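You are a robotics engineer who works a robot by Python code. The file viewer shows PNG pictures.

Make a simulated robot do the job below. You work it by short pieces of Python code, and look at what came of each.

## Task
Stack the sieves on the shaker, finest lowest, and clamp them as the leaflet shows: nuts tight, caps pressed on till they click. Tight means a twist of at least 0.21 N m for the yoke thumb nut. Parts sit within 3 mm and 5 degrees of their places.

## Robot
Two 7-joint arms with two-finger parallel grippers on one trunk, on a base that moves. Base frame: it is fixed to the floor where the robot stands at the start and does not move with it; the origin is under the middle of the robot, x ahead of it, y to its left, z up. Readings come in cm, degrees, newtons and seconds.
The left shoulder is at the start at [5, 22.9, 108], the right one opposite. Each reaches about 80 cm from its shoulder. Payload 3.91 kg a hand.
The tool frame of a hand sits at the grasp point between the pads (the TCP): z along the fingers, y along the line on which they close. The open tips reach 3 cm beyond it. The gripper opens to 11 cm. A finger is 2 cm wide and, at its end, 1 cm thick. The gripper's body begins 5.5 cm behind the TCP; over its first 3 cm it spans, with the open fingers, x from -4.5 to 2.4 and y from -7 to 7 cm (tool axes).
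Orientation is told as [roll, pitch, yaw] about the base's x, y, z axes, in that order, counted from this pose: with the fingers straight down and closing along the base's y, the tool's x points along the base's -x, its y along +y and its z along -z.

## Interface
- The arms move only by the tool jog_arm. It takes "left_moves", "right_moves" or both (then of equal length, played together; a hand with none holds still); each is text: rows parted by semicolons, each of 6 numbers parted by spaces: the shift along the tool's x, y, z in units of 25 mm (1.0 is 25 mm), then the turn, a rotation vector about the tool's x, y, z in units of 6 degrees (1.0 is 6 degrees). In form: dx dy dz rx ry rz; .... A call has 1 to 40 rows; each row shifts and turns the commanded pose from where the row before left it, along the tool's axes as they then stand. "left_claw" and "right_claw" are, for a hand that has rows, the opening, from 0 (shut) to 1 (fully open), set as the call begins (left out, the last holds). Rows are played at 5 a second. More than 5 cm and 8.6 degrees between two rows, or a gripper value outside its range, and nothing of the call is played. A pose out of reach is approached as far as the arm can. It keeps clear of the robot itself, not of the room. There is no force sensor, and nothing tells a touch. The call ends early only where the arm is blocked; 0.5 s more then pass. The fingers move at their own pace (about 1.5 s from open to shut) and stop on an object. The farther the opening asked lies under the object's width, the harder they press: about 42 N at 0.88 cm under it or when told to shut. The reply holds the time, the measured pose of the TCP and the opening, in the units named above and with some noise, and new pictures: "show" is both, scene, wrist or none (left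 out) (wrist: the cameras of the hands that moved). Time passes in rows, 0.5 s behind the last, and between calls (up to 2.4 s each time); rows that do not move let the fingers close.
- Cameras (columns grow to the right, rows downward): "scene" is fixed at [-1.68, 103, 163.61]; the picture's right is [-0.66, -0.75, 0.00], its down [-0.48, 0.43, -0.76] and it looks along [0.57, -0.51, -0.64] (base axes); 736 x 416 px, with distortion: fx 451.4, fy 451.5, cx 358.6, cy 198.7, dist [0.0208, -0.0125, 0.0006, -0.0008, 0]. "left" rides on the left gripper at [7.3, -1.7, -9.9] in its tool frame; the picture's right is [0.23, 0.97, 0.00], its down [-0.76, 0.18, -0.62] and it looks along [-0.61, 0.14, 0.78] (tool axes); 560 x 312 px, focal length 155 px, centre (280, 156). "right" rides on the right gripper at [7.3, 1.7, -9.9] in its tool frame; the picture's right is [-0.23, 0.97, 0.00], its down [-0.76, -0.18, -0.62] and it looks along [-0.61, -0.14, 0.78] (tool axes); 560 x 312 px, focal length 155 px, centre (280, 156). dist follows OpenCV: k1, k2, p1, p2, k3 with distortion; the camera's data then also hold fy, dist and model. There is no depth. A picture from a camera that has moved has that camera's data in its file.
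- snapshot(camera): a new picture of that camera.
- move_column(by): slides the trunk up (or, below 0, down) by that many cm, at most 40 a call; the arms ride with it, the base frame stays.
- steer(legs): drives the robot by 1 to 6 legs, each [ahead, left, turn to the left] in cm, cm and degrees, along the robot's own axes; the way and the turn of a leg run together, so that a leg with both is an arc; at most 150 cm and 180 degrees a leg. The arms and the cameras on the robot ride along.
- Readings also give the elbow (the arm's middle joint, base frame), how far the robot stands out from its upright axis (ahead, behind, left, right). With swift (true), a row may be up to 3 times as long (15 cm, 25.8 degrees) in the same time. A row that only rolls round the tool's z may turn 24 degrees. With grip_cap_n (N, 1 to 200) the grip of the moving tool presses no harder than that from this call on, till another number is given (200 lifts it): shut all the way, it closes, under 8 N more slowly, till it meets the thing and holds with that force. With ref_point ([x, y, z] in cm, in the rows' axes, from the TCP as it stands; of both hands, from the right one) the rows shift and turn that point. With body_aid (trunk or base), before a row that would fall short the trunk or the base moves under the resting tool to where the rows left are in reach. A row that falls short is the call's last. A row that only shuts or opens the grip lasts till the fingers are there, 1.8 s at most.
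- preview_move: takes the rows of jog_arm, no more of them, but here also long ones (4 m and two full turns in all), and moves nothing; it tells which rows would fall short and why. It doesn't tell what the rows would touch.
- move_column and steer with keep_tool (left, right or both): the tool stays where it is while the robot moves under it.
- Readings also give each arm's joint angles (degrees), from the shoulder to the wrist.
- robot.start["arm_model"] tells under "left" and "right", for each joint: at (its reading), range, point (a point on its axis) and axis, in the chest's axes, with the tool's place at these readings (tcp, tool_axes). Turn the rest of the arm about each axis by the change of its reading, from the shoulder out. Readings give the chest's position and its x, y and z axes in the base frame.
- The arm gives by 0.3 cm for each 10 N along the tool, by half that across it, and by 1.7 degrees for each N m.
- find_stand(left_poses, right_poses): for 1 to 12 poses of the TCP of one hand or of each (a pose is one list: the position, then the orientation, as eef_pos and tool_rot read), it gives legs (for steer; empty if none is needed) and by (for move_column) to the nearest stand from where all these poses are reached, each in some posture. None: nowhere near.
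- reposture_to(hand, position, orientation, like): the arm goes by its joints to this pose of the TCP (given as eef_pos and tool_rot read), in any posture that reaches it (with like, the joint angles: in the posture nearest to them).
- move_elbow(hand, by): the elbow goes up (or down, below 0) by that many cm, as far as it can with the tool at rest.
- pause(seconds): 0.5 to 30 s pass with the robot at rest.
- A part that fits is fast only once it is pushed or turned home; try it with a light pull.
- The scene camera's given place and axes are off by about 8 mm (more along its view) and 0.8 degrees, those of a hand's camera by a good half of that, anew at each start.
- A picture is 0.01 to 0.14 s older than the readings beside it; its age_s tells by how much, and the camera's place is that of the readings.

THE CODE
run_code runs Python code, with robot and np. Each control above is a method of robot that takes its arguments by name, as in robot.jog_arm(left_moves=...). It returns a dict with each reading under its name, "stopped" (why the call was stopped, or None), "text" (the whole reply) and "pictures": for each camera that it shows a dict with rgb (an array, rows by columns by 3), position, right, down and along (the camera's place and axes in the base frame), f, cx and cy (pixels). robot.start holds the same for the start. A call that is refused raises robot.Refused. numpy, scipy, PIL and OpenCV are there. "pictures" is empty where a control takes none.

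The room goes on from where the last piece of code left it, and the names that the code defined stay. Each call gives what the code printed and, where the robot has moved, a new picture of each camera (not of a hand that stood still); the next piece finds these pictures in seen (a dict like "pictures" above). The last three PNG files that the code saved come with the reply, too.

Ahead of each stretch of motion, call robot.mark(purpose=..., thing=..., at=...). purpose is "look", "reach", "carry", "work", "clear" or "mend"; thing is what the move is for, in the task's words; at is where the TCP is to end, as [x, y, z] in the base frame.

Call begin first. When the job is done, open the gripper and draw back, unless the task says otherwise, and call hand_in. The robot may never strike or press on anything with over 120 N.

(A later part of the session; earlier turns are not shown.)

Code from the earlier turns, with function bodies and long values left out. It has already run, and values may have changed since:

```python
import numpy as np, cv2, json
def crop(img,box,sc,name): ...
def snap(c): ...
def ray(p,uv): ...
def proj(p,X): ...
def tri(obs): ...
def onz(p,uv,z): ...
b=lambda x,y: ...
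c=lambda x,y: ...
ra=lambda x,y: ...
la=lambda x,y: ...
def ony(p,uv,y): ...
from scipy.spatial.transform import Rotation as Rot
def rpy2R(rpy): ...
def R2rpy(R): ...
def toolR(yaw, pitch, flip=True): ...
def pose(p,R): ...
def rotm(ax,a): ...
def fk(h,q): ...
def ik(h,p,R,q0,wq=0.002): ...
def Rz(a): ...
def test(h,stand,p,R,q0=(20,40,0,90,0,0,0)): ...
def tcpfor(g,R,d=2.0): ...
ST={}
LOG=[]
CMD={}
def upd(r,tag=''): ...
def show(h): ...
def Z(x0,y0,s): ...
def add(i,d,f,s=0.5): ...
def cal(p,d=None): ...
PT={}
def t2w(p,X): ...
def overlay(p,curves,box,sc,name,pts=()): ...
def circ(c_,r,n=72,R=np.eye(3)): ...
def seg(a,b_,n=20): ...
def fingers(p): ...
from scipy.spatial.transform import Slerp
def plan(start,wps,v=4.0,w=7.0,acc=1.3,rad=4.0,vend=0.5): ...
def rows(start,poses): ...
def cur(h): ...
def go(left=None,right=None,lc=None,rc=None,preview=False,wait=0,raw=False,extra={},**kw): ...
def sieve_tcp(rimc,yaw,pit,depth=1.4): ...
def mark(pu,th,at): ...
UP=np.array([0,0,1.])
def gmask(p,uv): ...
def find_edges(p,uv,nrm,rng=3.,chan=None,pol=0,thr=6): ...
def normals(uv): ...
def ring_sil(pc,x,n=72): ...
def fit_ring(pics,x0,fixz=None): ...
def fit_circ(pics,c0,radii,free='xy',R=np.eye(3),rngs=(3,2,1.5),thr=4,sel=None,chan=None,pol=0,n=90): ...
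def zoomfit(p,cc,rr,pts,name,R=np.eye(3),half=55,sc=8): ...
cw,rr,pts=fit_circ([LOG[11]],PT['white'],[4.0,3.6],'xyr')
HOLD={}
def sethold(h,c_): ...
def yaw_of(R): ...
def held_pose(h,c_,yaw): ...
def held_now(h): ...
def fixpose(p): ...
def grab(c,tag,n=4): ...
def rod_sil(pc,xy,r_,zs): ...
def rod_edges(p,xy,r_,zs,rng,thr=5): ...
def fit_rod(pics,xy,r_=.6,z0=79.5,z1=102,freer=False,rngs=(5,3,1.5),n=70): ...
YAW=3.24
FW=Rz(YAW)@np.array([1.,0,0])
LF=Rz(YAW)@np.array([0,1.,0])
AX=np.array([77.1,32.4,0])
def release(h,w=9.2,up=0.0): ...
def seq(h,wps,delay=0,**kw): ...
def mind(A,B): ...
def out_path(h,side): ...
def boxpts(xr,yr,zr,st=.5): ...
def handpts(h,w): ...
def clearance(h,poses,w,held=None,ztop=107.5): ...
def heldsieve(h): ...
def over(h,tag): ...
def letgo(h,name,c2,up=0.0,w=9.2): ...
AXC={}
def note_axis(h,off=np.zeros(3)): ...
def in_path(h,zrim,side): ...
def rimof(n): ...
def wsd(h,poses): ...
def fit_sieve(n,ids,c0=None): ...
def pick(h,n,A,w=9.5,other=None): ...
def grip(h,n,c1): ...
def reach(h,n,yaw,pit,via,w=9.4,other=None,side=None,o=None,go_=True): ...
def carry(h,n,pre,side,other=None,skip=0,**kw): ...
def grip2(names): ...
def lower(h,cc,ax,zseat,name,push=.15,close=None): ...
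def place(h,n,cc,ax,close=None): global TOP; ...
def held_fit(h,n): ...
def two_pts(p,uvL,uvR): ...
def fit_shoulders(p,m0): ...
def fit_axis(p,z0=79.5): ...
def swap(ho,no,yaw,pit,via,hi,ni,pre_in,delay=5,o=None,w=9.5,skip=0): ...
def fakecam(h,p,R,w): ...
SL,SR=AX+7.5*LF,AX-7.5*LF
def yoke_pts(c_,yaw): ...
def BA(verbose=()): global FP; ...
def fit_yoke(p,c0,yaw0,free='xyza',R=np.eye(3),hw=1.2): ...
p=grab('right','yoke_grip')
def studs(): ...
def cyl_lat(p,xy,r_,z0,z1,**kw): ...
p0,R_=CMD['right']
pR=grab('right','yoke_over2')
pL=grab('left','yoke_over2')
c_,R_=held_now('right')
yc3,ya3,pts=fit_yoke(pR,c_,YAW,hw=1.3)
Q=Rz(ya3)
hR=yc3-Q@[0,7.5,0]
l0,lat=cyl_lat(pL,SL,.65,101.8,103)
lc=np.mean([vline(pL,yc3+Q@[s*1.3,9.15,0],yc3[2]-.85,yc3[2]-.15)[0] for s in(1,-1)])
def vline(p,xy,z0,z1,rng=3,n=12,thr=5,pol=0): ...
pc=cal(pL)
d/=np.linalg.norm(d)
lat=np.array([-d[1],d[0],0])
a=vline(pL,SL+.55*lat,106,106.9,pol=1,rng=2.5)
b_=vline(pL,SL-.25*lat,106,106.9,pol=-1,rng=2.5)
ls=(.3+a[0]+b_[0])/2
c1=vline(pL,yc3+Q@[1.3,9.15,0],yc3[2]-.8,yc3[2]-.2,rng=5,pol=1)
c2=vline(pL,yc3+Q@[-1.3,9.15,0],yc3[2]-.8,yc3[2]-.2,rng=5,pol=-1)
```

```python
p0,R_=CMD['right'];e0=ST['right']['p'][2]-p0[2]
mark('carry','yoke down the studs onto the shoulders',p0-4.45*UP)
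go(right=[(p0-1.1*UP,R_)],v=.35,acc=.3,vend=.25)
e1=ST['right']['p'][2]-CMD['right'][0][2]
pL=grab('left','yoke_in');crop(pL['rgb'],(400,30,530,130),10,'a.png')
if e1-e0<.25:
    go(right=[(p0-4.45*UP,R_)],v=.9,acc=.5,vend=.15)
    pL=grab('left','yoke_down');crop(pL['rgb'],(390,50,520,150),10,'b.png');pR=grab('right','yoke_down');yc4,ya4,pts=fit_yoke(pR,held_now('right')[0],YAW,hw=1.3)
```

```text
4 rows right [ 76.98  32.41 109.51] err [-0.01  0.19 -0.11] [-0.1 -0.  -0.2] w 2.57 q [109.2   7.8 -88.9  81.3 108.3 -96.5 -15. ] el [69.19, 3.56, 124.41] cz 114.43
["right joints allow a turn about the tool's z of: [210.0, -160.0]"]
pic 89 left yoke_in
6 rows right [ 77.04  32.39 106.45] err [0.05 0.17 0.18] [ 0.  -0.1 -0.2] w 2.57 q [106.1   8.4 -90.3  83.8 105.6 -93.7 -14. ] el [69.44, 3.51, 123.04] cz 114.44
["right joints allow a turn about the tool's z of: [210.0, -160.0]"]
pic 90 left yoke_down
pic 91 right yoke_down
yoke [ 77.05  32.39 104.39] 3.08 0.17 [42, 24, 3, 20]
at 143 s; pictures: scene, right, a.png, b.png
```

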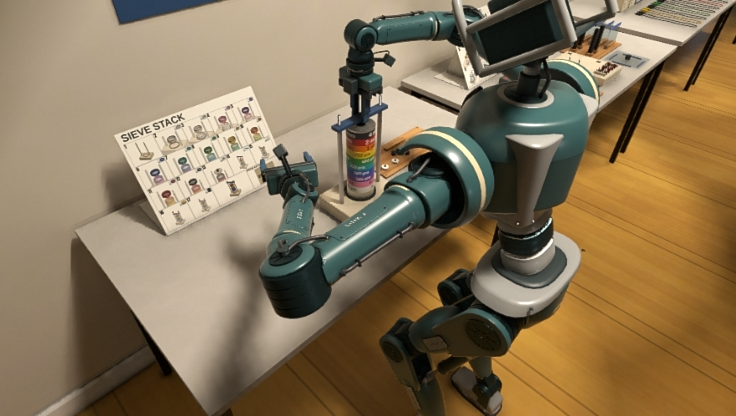

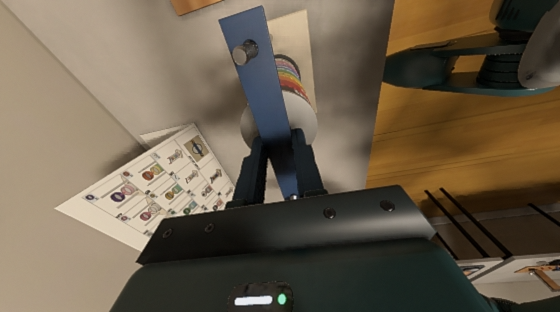

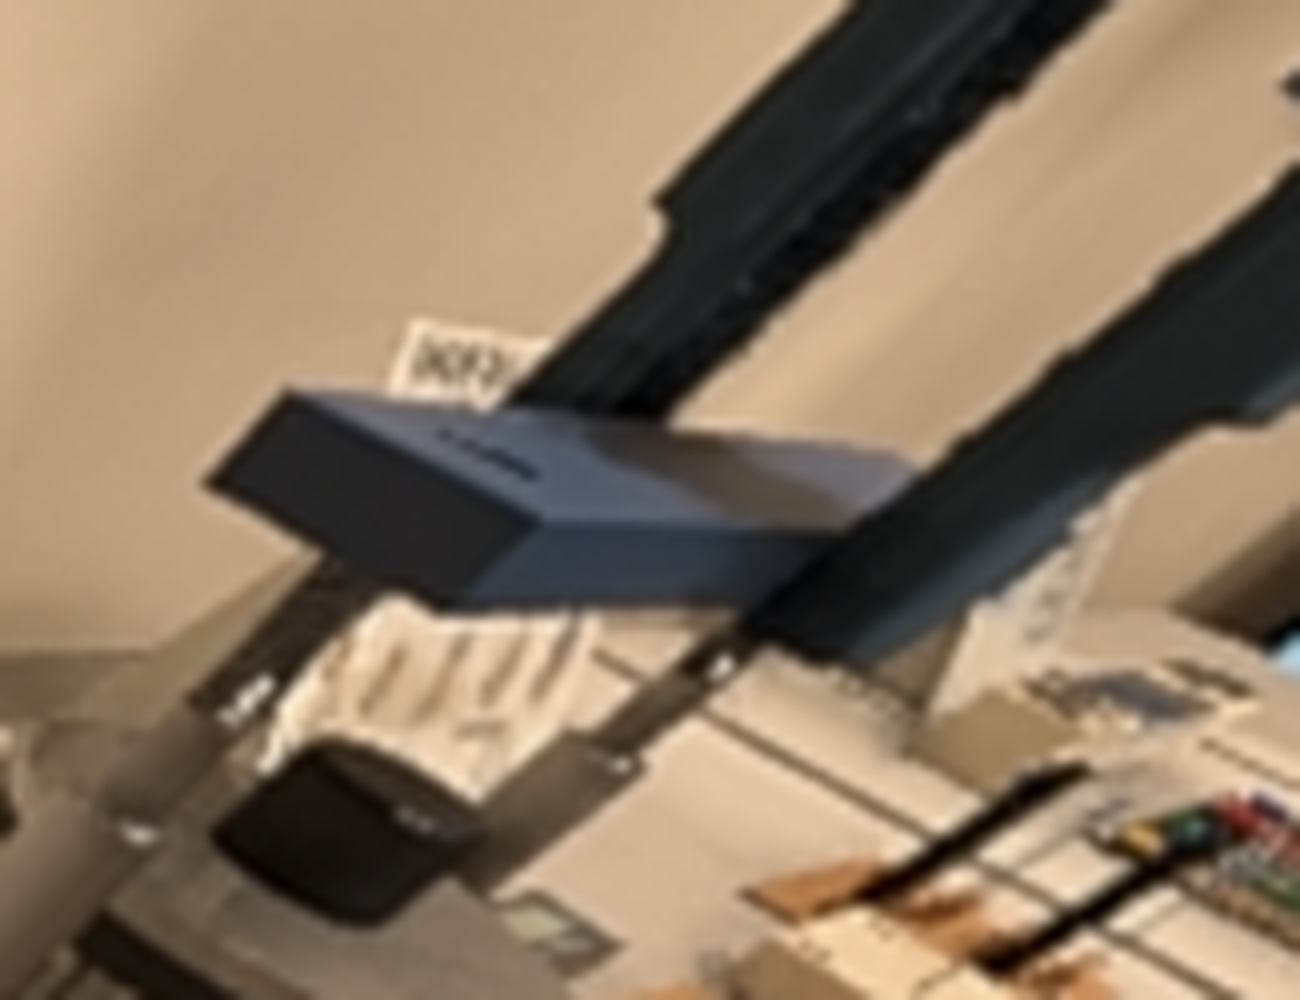

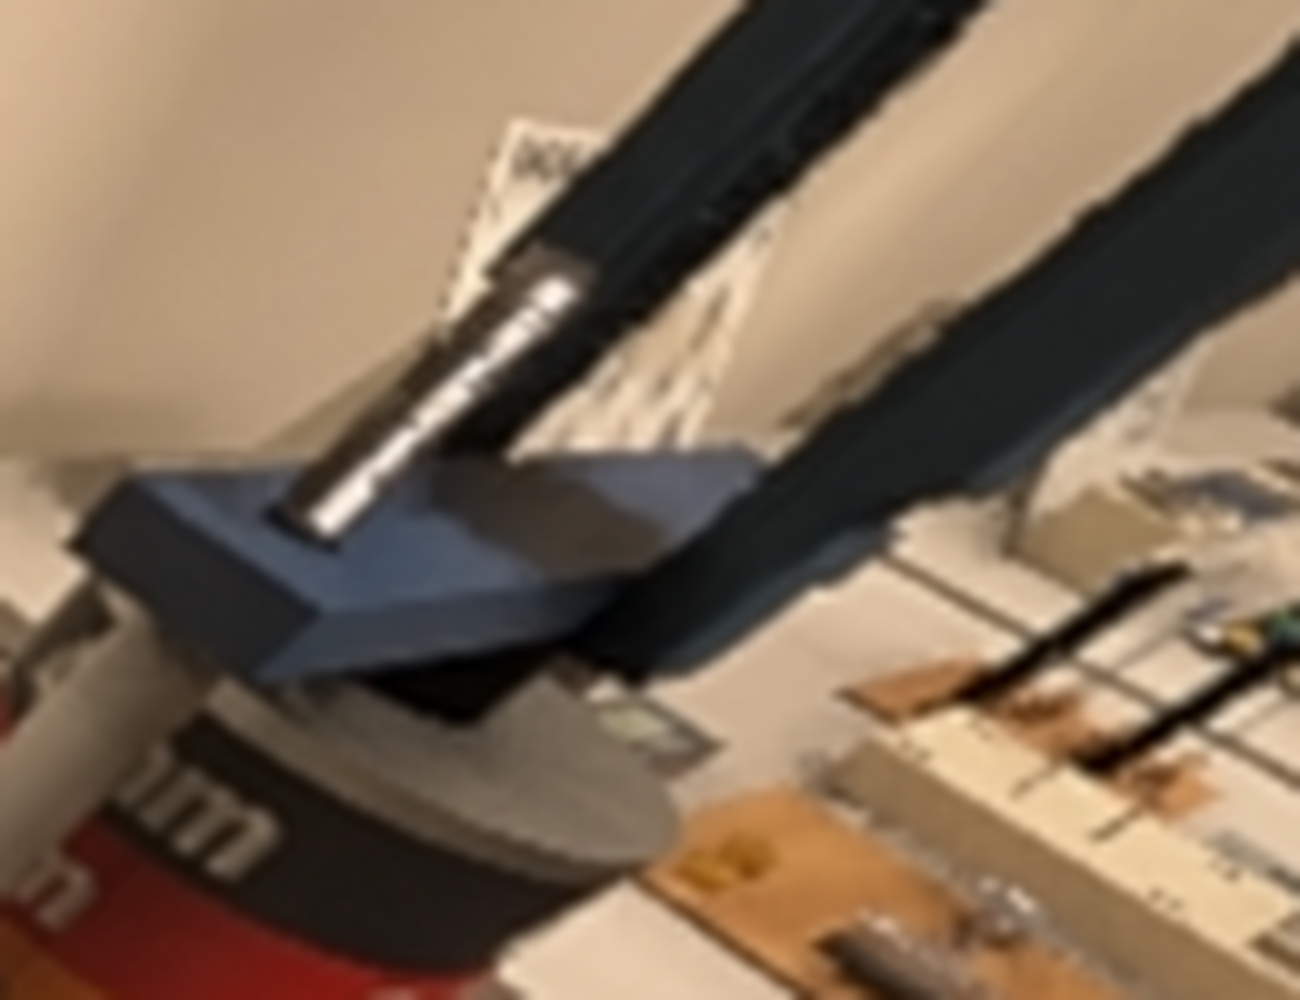

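```python
note_axis('right')
mark('clear','yoke',CMD['right'][0]);release('right',4.2)
pR=grab('right','yoke_free');yc5,ya5,pts=fit_yoke(pR,yc4,YAW,hw=1.3);pL=grab('left','yoke_free')
print(np.abs(LOG[90]['rgb'][95:118,395:420].astype(float)-pL['rgb'][95:118,395:420]).mean())
for n in('w1','w2'):
    c_,rr,pts=fit_circ([LOG[i] for i in(79,16,14,64)],PT[n],[1.2],'xyzr',n=40,pol=-1,rngs=(2,1.5));PT[n+'c']=c_
overlay(LOG[14],[circ(PT['w2c'],1.2,40),circ(PT['w2c']-.3*UP,1.2,40),circ(PT['w2c'],.45,20),circ(PT['w1c'],1.2,40),circ(PT['w1c']-.3*UP,1.2,40)],(405,25,500,80),14,'a.png')
overlay(LOG[64],[circ(PT['w2c'],1.2,40),circ(PT['w2c']-.3*UP,1.2,40),circ(np.r_[PT['cap2'][:2],74.35],.8,30),circ(np.r_[PT['cap2'][:2],75.6],.8,30)],(0,210,90,305),11,'b.png');
```

```text
AXC right [77.02 32.22  0.  ]
1 rows right [ 76.98  32.43 106.1 ] err [-0.01  0.21 -0.17] [ 0.   0.  -0.2] w 4.24 q [105.8   8.5 -90.5  84.1 105.3 -93.4 -13.8] el [69.31, 3.5, 122.73] cz 114.42
["right joints allow a turn about the tool's z of: [210.0, -160.0]"]
pic 92 right yoke_free
yoke [ 77.01  32.44 104.29] 2.88 0.22 [50, 53, 0, 21]
pic 93 left yoke_free
5.505507246376812
fit [84.65 14.76 75.49] [1.212] med 0.17 n 120
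fit [84.92  9.79 75.53] [1.206] med 0.19 n 120
at 144 s; pictures: scene, right, a.png, b.png
```

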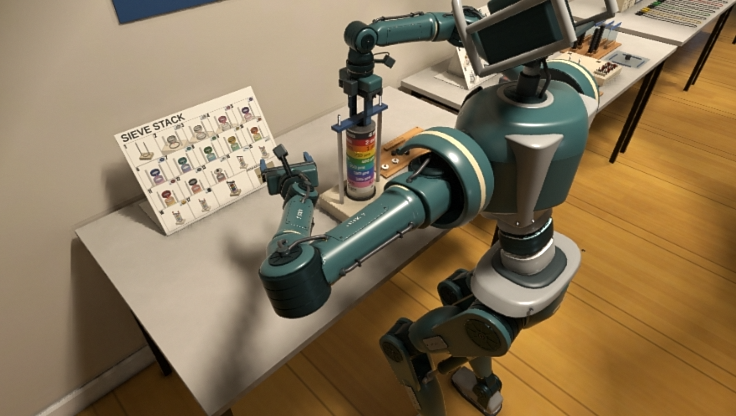

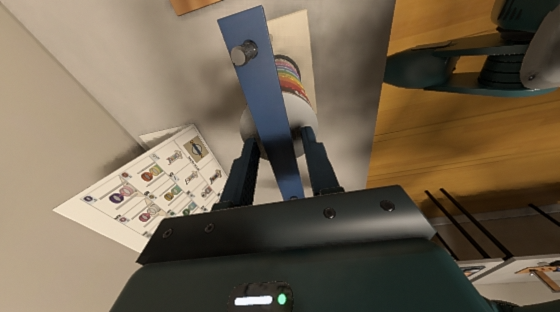

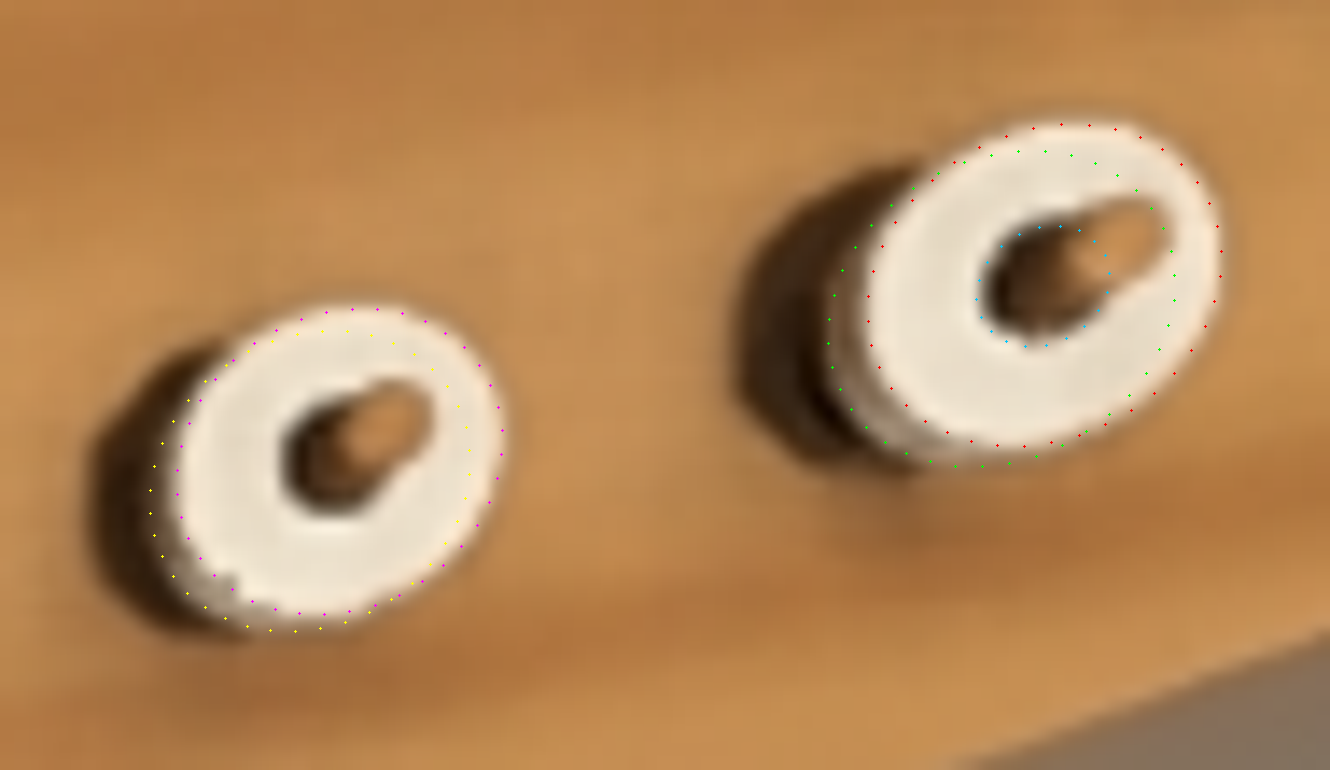

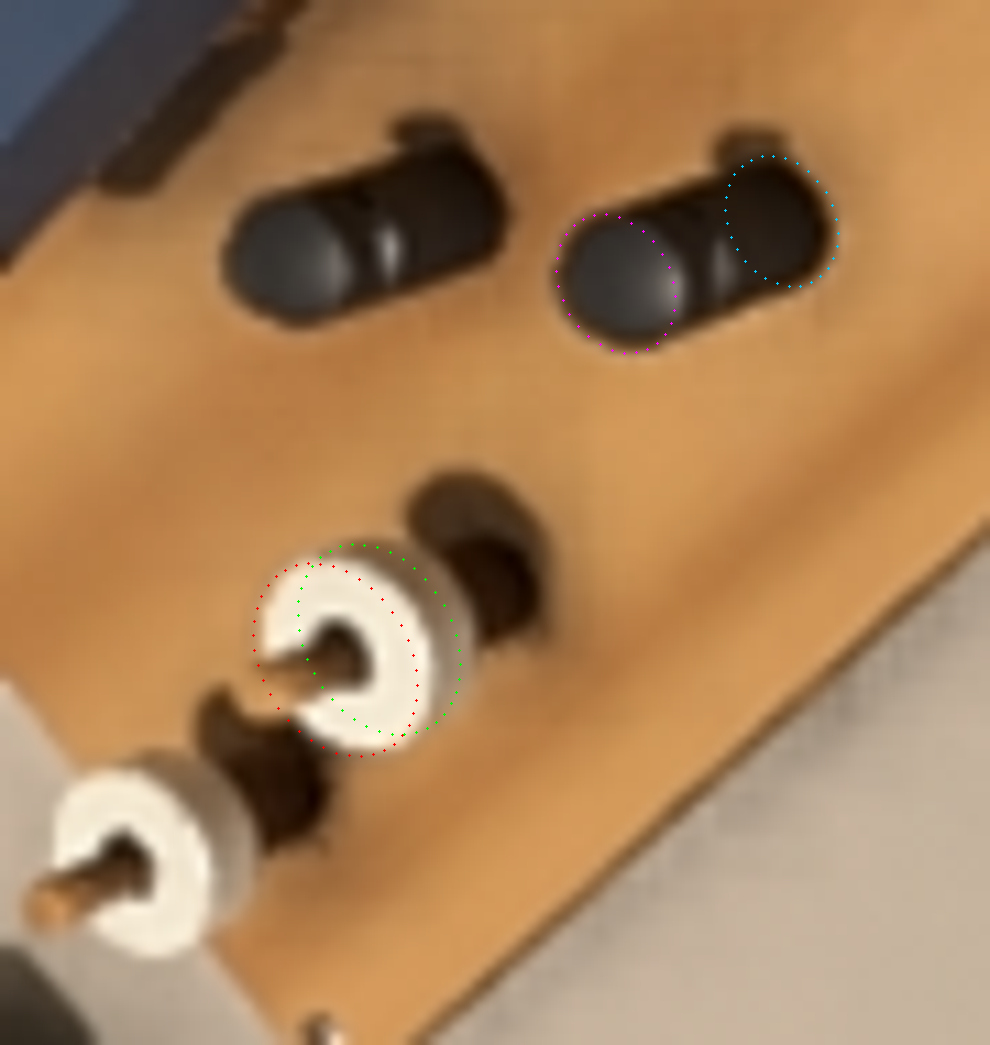

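```python
def clear2(poses,w,held=None,top=107.4,rtop=.4):
    H=handpts('right',w)
    if held is not None: H=np.vstack([H,held])
    best=(99,None)
    for i in range(len(poses)):
      for u in((0,.5) if i<len(poses)-1 else (0,)):
        p,R=poses[i];p=p+(u*(poses[i+1][0]-p) if u else 0);X=(H@R.T+p-AX)@Rz(YAW)
        dy=np.linalg.norm(np.maximum(abs(X-[0,0,103.85])-[1.3,9.15,.5],0),axis=1).min()
        ds=min(np.hypot(np.maximum(np.hypot(X[:,0],X[:,1]-s*7.5)-max(rtop,.65),0),np.maximum(X[:,2]-top,0)).min() for s in(1,-1))
        dk=np.hypot(np.maximum(np.hypot(X[:,0],X[:,1])-4,0),np.maximum(X[:,2]-101.6,0)).min()
        d=min(dy,ds,dk)
        if d<best[0]:best=(round(d,2),i)
    return best
Ry=toolR(YAW-90,0);TIP=2.96
def to_board(xy,ztip,up=6.0,R=None,via=(85,17,109),**kw):
    p0,R_=CMD['right'];R=Ry if R is None else R;g=np.r_[xy[:2],ztip+TIP]
    Rm=Slerp([0,1],Rot.from_matrix([R_,R]))
    return seq('right',[(p0+up*UP,R_),(np.array(via,float),Rm(.5).as_matrix()),(g+7*UP,R),(g,R)],rad=4,vend=.35,acc=1.1,**kw)
A=to_board(PT['w1c'],75.0+1.6,via=(85,19,110))
print(clear2(A[2:],4.2),len(A));r=go(right=A,raw=True,preview=True);assert 'every row' in r['text'] and clear2(A[2:],4.2)[0]>1
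mark('reach','first washer',A[-1][0]);go(right=A,raw=True)
p=grab('right','w1_hover');cw,rr,pts=fit_circ([p],np.r_[PT['w1c'][:2],75.45],[1.2],'xyz',n=48,pol=-1);zoomfit(p,cw,rr,pts,'a.png',half=40,sc=10)
print('in tool',(ST['right']['R'].T@(cw-p['tp'])).round(2))
```

```text
(np.float64(0.64), 2) 18
18 rows: every row is in reach
Traceback (most recent call last):
  File "code75", line 21, in <module>
    print(clear2(A[2:],4.2),len(A));r=go(right=A,raw=True,preview=True);assert 'every row' in r['text'] and clear2(A[2:],4.2)[0]>1
                                                                               ^^^^^^^^^^^^^^^^^^^^^^^^^^^^^^^^^^^^^^^^^^^^^^^^^^^
AssertionError
at 144 s; pictures: scene
```

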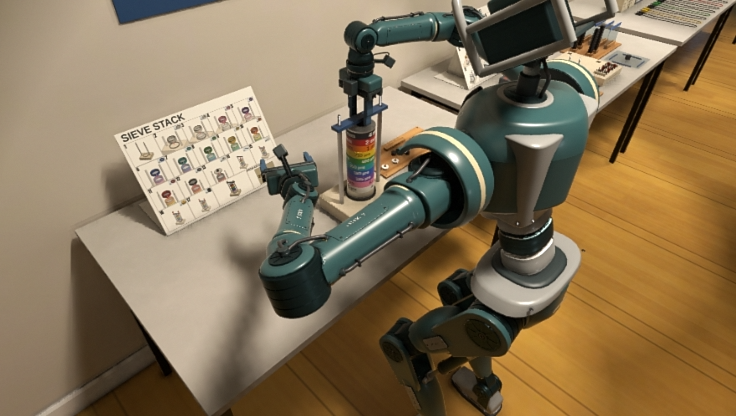

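```python
A=to_board(PT['w1c'],75.0+1.6,up=7,via=(85.5,16,112))
print(clear2(A[2:],4.2),len(A));r=go(right=A,raw=True,preview=True);assert 'every row' in r['text'] and clear2(A[2:],4.2)[0]>1
mark('reach','first washer',A[-1][0]);go(right=A,raw=True)
p=grab('right','w1_hover');cw,rr,pts=fit_circ([p],np.r_[PT['w1c'][:2],75.45],[1.2],'xyz',n=48,pol=-1);zoomfit(p,cw,rr,pts,'a.png',half=40,sc=10)
print('in tool',(p['tR'].T@(cw-p['tp'])).round(2))
```

```text
(np.float64(2.23), 3) 19
19 rows: every row is in reach
19 rows right [84.82 14.9  79.53] err [ 0.17  0.14 -0.03] [ 0.   0.  -0.1] w 4.24 q [  79.    29.6 -103.    81.1   82.9  -70.5  -36. ] el [67.83, -8.04, 108.99] cz 114.59
["right joints allow a turn about the tool's z of: [210.0, -130.0]"]
pic 94 right w1_hover
fit [84.73 14.78 75.7 ] [1.2] med 0.24 n 35
in tool [0.11 0.08 3.82]
at 148 s; pictures: scene, right, a.png
```

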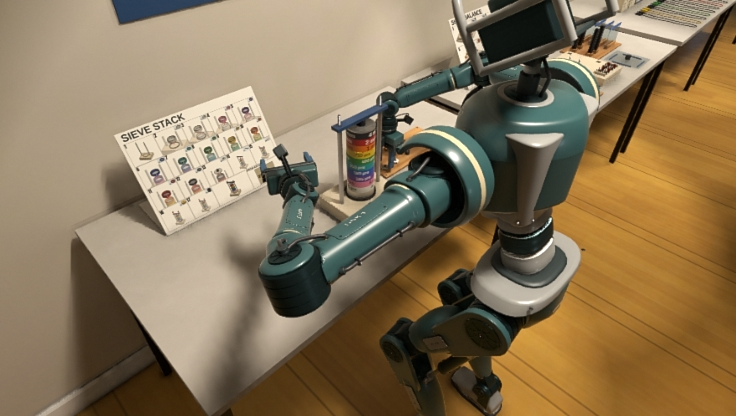

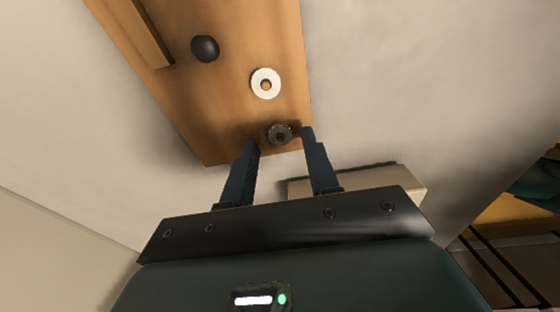

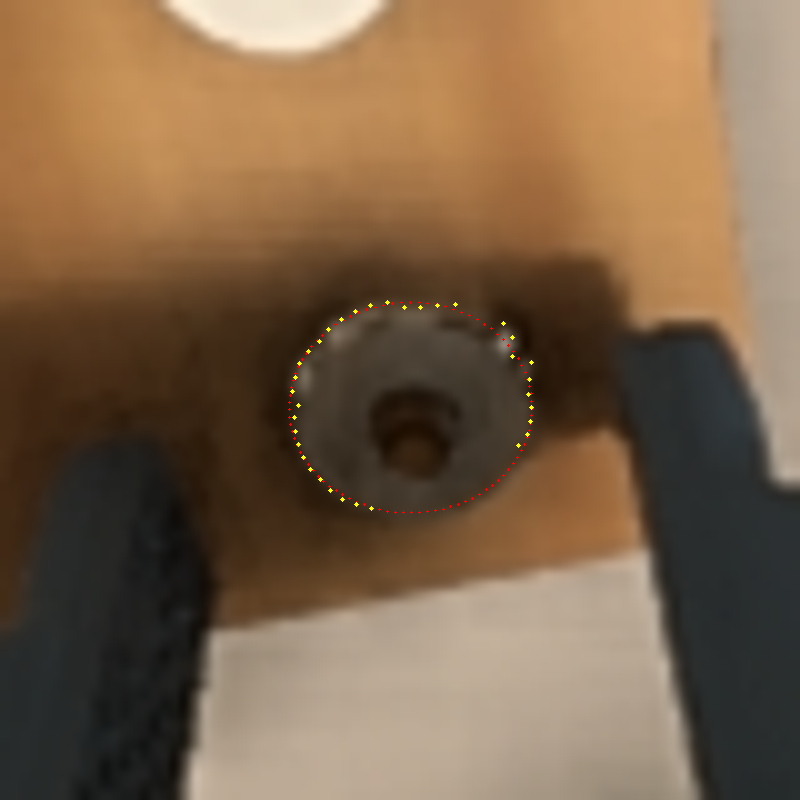

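```python
c_,rr,pts=fit_circ([p],np.r_[PT['w2c'][:2],75.45],[1.2],'xyz',n=48,pol=-1)
c_,rr,pts=fit_circ([p],np.r_[PT['w2c'][:2],75.45],[1.21],'xy',n=48,pol=-1)
cw=np.r_[PT['w1c'][:2],75.45]+np.r_[c_[:2]-PT['w2c'][:2],0];print(cw,(p['tR'].T@(cw-p['tp'])).round(2))
zoomfit(p,cw,[1.2,.45],pts,'a.png',half=25,sc=14)
d=cw-p['tp'];d[2]=0;p0,R_=CMD['right'];g=p0+d-(p['tp'][2]-(75.0+TIP))*UP;print(d,g)
mark('reach','first washer',g)
go(right=[(p0+d-.4*UP,R_),(g,R_)],v=.8,acc=.6,vend=.2,rad=.3)
go(right=[],rc=0,extra=dict(grip_cap_n=15))
p=grab('right','w1_grip');zoomfit(p,cw,[1.2,.45],[],'b.png',half=30,sc=14);
```

```text
fit [85.01 10.02 75.47] [1.2] med 0.11 n 48
fit [85.02 10.02 75.45] [1.21] med 0.1 n 48
[84.74782106 14.99628031 75.45      ] [-0.11  0.05  4.07]
[-0.05055068  0.10432098  0.        ] [84.59923877 14.86559334 77.99812718]
4 rows right [84.64 14.84 77.95] err [ 0.04 -0.03 -0.05] [ 0.   0.  -0.2] w 4.24 q [  77.3   28.9 -103.3   79.7   81.9  -69.1  -36.2] el [67.66, -7.69, 107.78] cz 114.59
["right joints allow a turn about the tool's z of: [210.0, -130.0]"]
1 rows right [84.69 14.89 77.99] err [ 0.09  0.02 -0.01] [ 0.   0.  -0.2] w 2.32 q [  77.3   28.8 -103.2   79.6   81.9  -69.2  -36.3] el [67.66, -7.69, 107.78] cz 114.59
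["right joints allow a turn about the tool's z of: [210.0, -130.0]"]
pic 95 right w1_grip
at 151 s; pictures: scene, right, a.png, b.png
```

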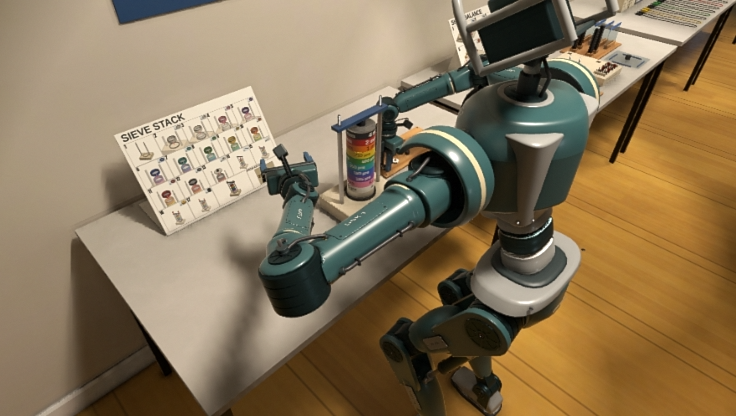

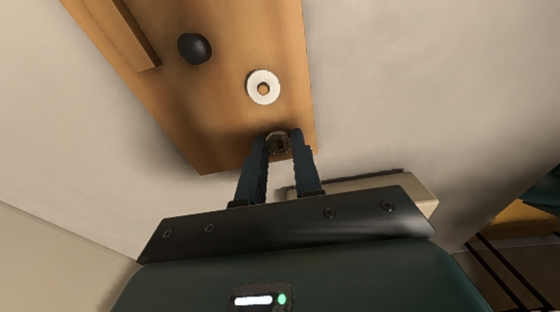

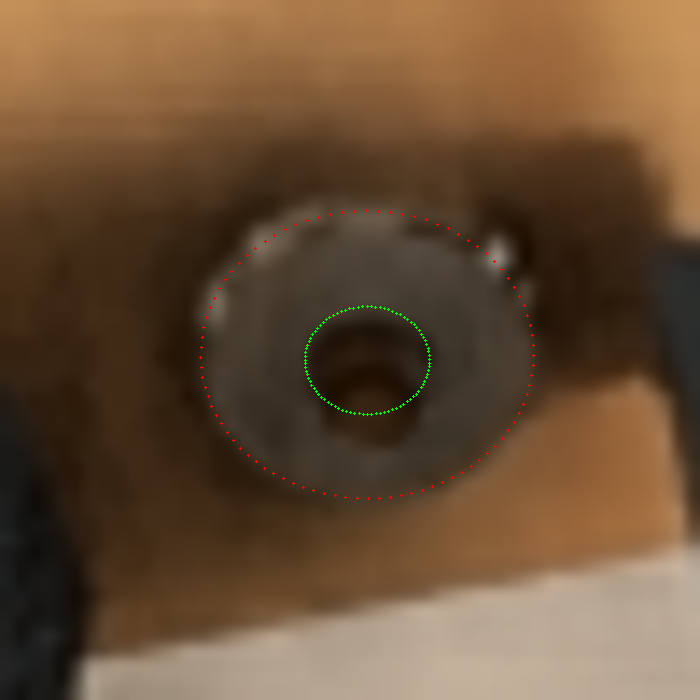

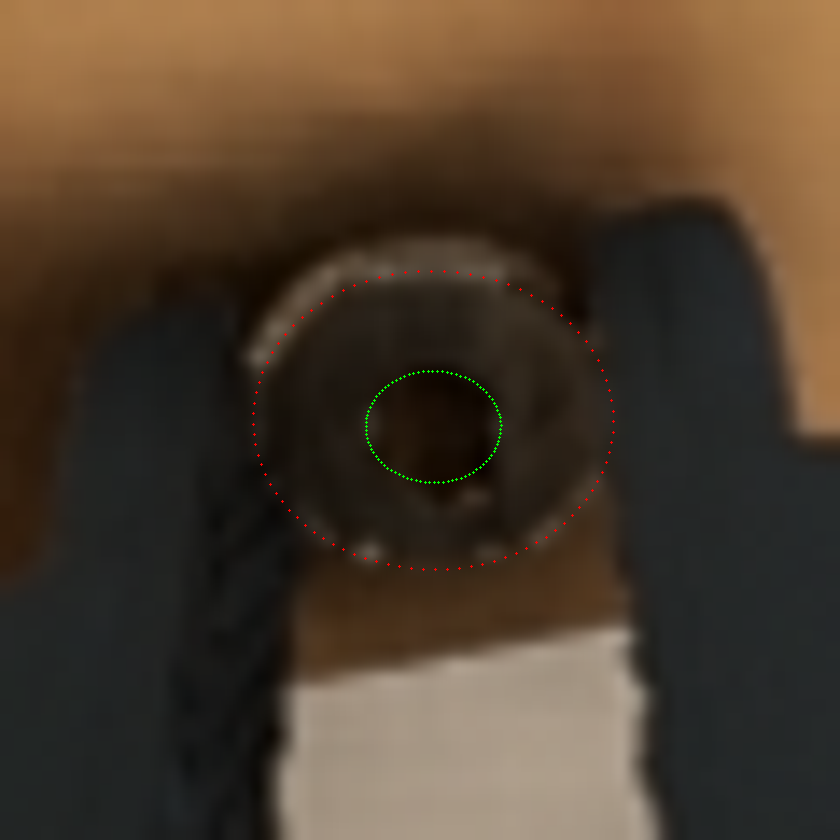

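```python
def sethold_tool(o):
    HOLD['right']=dict(o=np.array(o,float),Rs=ST['right']['R'].T.copy(),Rc=CMD['right'][1].copy())
def to_stud(s,ztcp,R=None,high=112.8,**kw):
    p0,R_=CMD['right'];R=R_ if R is None else R;o=HOLD['right']['o'];S_=AXC['right']+s*7.5*LF-(R@o)*[1,1,0]
    Rm=Slerp([0,1],Rot.from_matrix([R_,R]))
    return seq('right',[(p0+7*UP,R_),(np.array([85.5,15.5,high-2.5]),Rm(.6).as_matrix()),(S_+(high+.3)*UP+.8*FW-1*LF,R),(S_+ztcp*UP,R)],rad=4,vend=.3,acc=1.0,**kw)
def heldcyl(r_,hh): 
    o=HOLD['right']['o'];return np.vstack([circ(o+[0,0,z],r_,16) for z in(0,hh)])
sethold_tool([-.02,0,2.52])
B=to_stud(1,110.8);cl=clear2(B[:-2],2.4,heldcyl(1.2,.3));print(cl,len(B));r=go(right=B,raw=True,preview=True);assert 'every row' in r['text'] and cl[0]>1
mark('carry','washer onto the left stud',B[-1][0]);go(right=B,raw=True)
pR=grab('right','w1_over',8);pL=grab('left','w1_over')
def bright(img,g=.6): return (255*(img/255.)**g).astype(np.uint8)
def yoke_fit_end(p,c0=None):
    return fit_yoke(p,np.r_[AX[:2],104.35] if c0 is None else c0,YAW,hw=1.3,free='xy')
cwh=t2w(pR,HOLD['right']['o'])[0];print(cwh)
q=dict(pR);q['rgb']=bright(pR['rgb'])
overlay(q,[circ(cwh,1.2,50),circ(cwh,.45,30),yoke_pts(np.r_[AX[:2],104.35],YAW),circ(SL+107.3*UP,.28,20)],(240,95,320,175),13,'a.png')
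overlay(pL,[circ(cwh,1.2,50),circ(SL+107.3*UP,.28,20)],(410,30,490,110),12,'b.png');
```

```text
(np.float64(1.55), 17) 20
20 rows: every row is in reach
20 rows right [ 76.62  39.74 110.7 ] err [ 0.02  0.05 -0.1 ] [-0.2 -0.1 -0.1] w 2.32 q [110.2  -6.8 -88.3  65.  108.6 -97.8 -16.5] el [67.73, 11.81, 125.06] cz 114.5
["right joints allow a turn about the tool's z of: [210.0, -150.0]"]
pic 96 right w1_over
pic 97 left w1_over
[ 76.62175249  39.77896858 108.18171082]
at 155 s; pictures: scene, right, a.png, b.png
```

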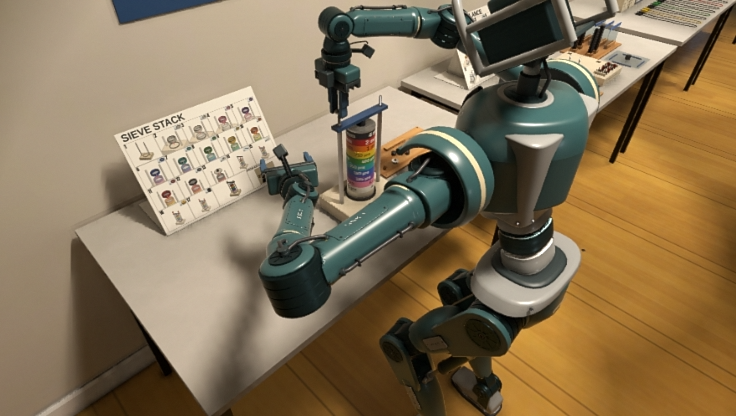

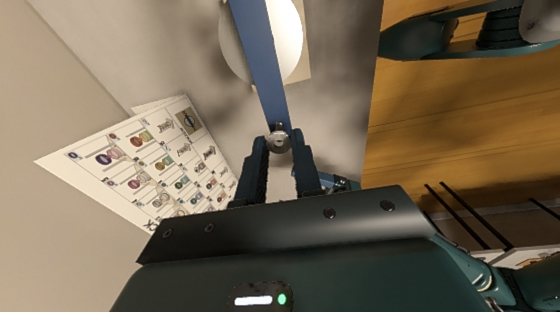

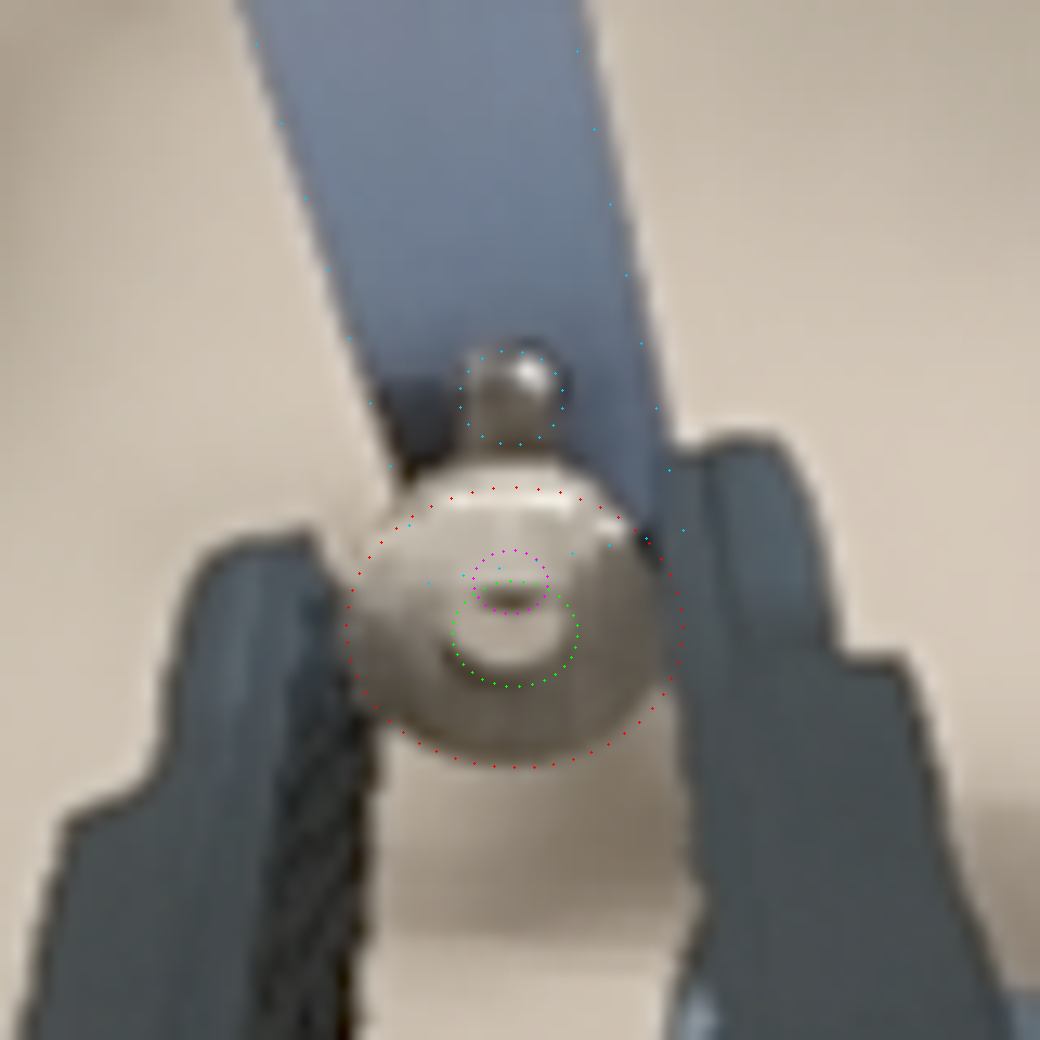

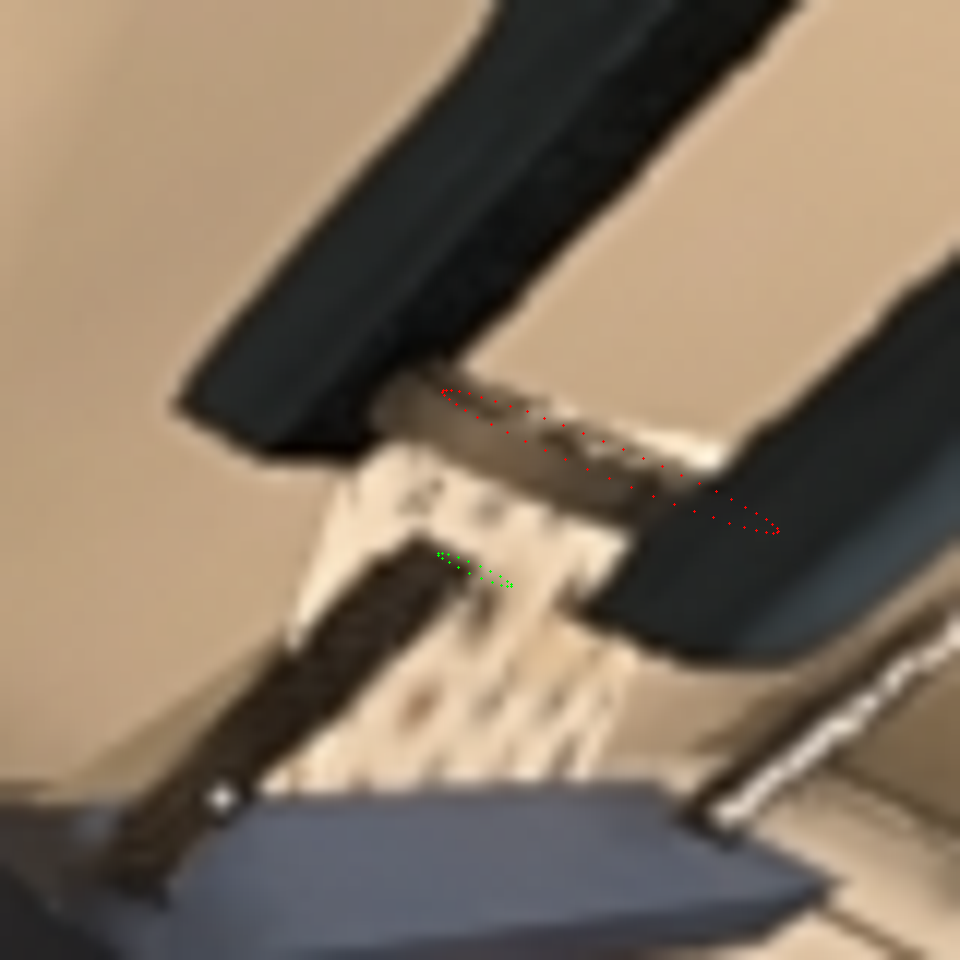

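```python
def thread_on(name,d,dz_total,first=1.1):
    p0,R_=CMD['right'];e0=ST['right']['p'][2]-p0[2];d=np.array(d,float)
    mark('carry',name,p0+d-dz_total*UP)
    go(right=[(p0+d-.25*UP,R_),(p0+d-first*UP,R_)],v=.35,acc=.3,vend=.25,rad=.15)
    e1=ST['right']['p'][2]-CMD['right'][0][2];print('blocked by',round(e1-e0,2))
    if e1-e0>=.3: return False
    go(right=[(p0+d-dz_total*UP,R_)],v=.8,acc=.5,vend=.15);return True
ok=thread_on('washer down the left stud',[0,.06,0],3.3)
pR=grab('right','w1_down');pL=grab('left','w1_down');crop(pL['rgb'],(395,50,485,130),11,'b.png');crop(bright(pR['rgb']),(240,105,320,185),10,'a.png')
```

```text
4 rows right [ 76.67  40.04 109.48] err [ 0.07  0.29 -0.22] [-0.2 -0.1 -0.1] w 2.32 q [109.1  -6.7 -88.8  65.9 107.8 -96.9 -16.1] el [68.18, 11.61, 124.54] cz 114.49
["right joints allow a turn about the tool's z of: [210.0, -150.0]"]
blocked by -0.12
5 rows right [ 76.66  39.95 107.56] err [0.06 0.2  0.06] [-0.1 -0.2 -0. ] w 2.32 q [107.1  -6.1 -89.7  67.8 106.3 -95.1 -15.1] el [68.78, 10.97, 123.29] cz 114.51
["right joints allow a turn about the tool's z of: [210.0, -150.0]"]
pic 98 right w1_down
pic 99 left w1_down
at 157 s; pictures: scene, right, b.png, a.png
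```

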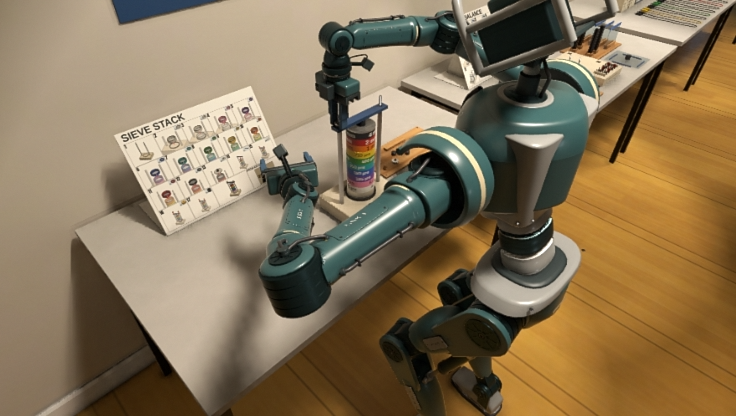

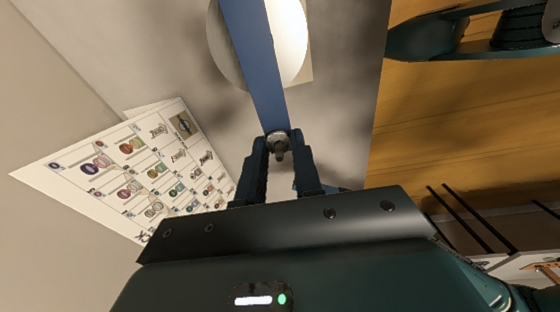

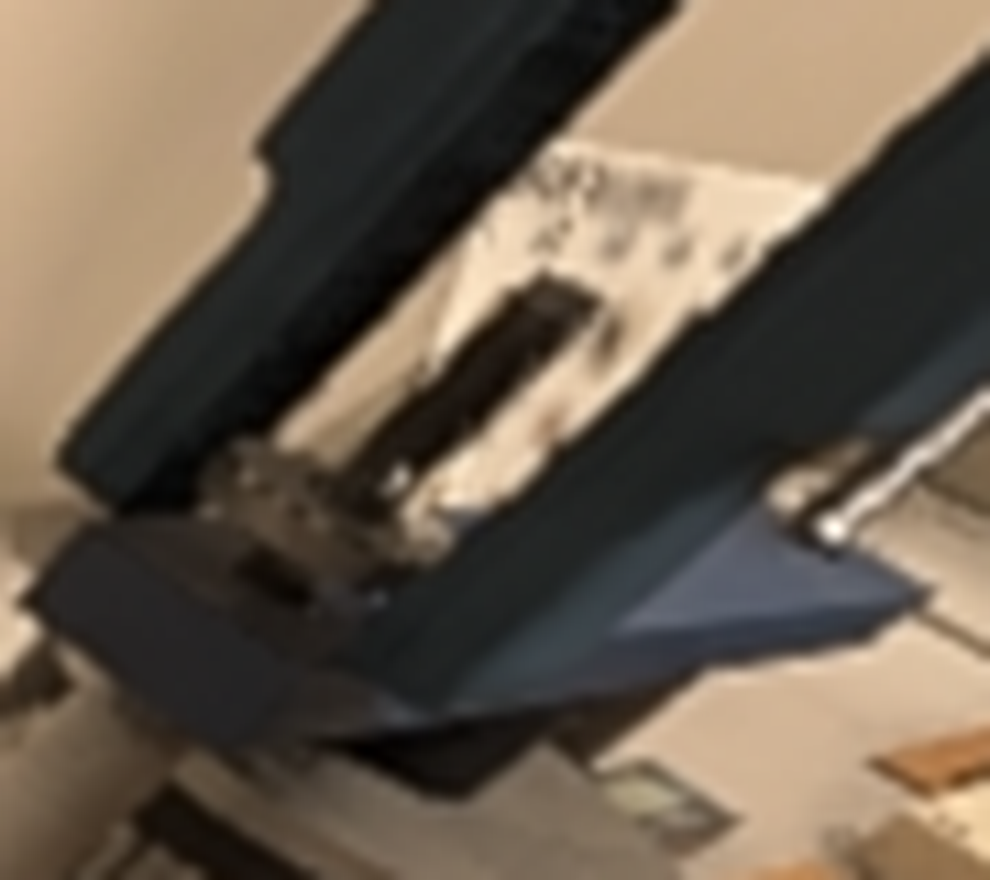

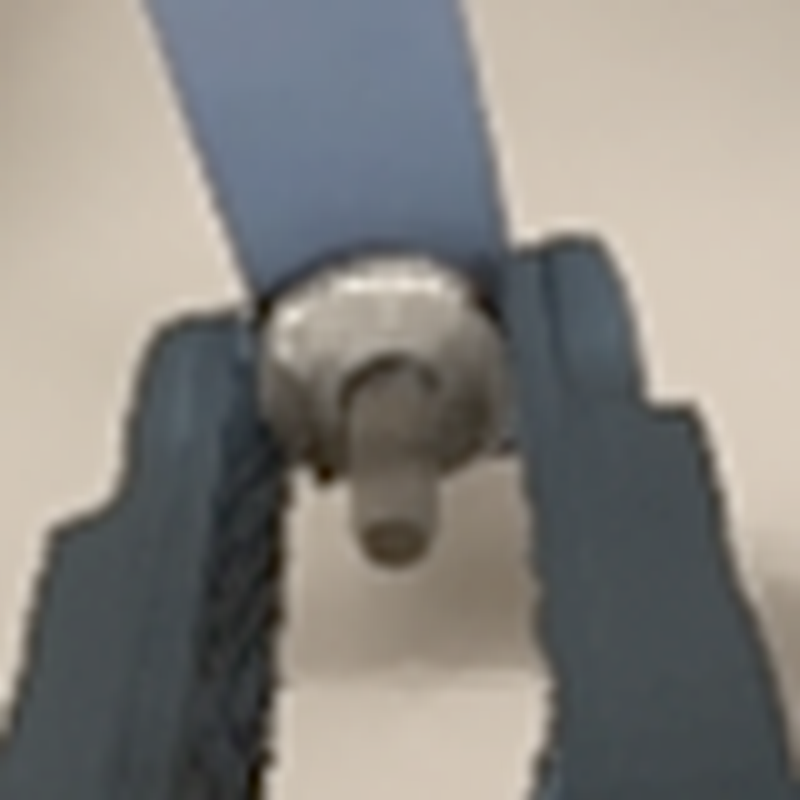

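```python
CS={1:(CMD['right'][0]+CMD['right'][1]@HOLD['right']['o'])*[1,1,0]};print(CS)
mark('clear','washer',CMD['right'][0]);release('right',4.2)
pR=grab('right','w1_free');pL=grab('left','w1_free');crop(pL['rgb'],(395,60,475,125),11,'b.png')
W2=np.r_[PT['w2c'][:2],0]+[-.05,.1,0]
A=to_board(W2,75.0,up=5.8,via=(85.5,16,112))
cl=clear2(A[3:],4.2);print(cl,len(A));r=go(right=A,raw=True,preview=True);assert 'every row' in r['text'] and cl[0]>.8
mark('reach','second washer',A[-1][0]);go(right=A,raw=True)
p=grab('right','w2_pre',8);q=dict(p);q['rgb']=bright(p['rgb'])
zoomfit(q,t2w(p,[0,0,2.52])[0],[1.2,.45],[],'a.png',half=30,sc=14);
```

```text
{1: array([76.59611099, 39.76801163,  0.        ])}
1 rows right [ 76.66  40.11 107.4 ] err [ 0.06  0.36 -0.1 ] [-0.1 -0.2 -0. ] w 4.25 q [106.9  -6.  -89.8  68.1 106.1 -94.8 -15. ] el [68.73, 10.89, 123.32] cz 114.49
["right joints allow a turn about the tool's z of: [210.0, -150.0]"]
pic 100 right w1_free
pic 101 left w1_free
(np.float64(2.22), 3) 21
21 rows: every row is in reach
21 rows right [84.81  9.82 77.98] err [-0.06 -0.07  0.02] [-0.1 -0.2 -0. ] w 4.25 q [  77.4   35.8 -103.2   82.    82.   -68.5  -40.9] el [65.9, -10.55, 108.31] cz 114.49
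["right joints allow a turn about the tool's z of: [210.0, -130.0]"]
pic 102 right w2_pre
at 163 s; pictures: scene, right, b.png, a.png
```

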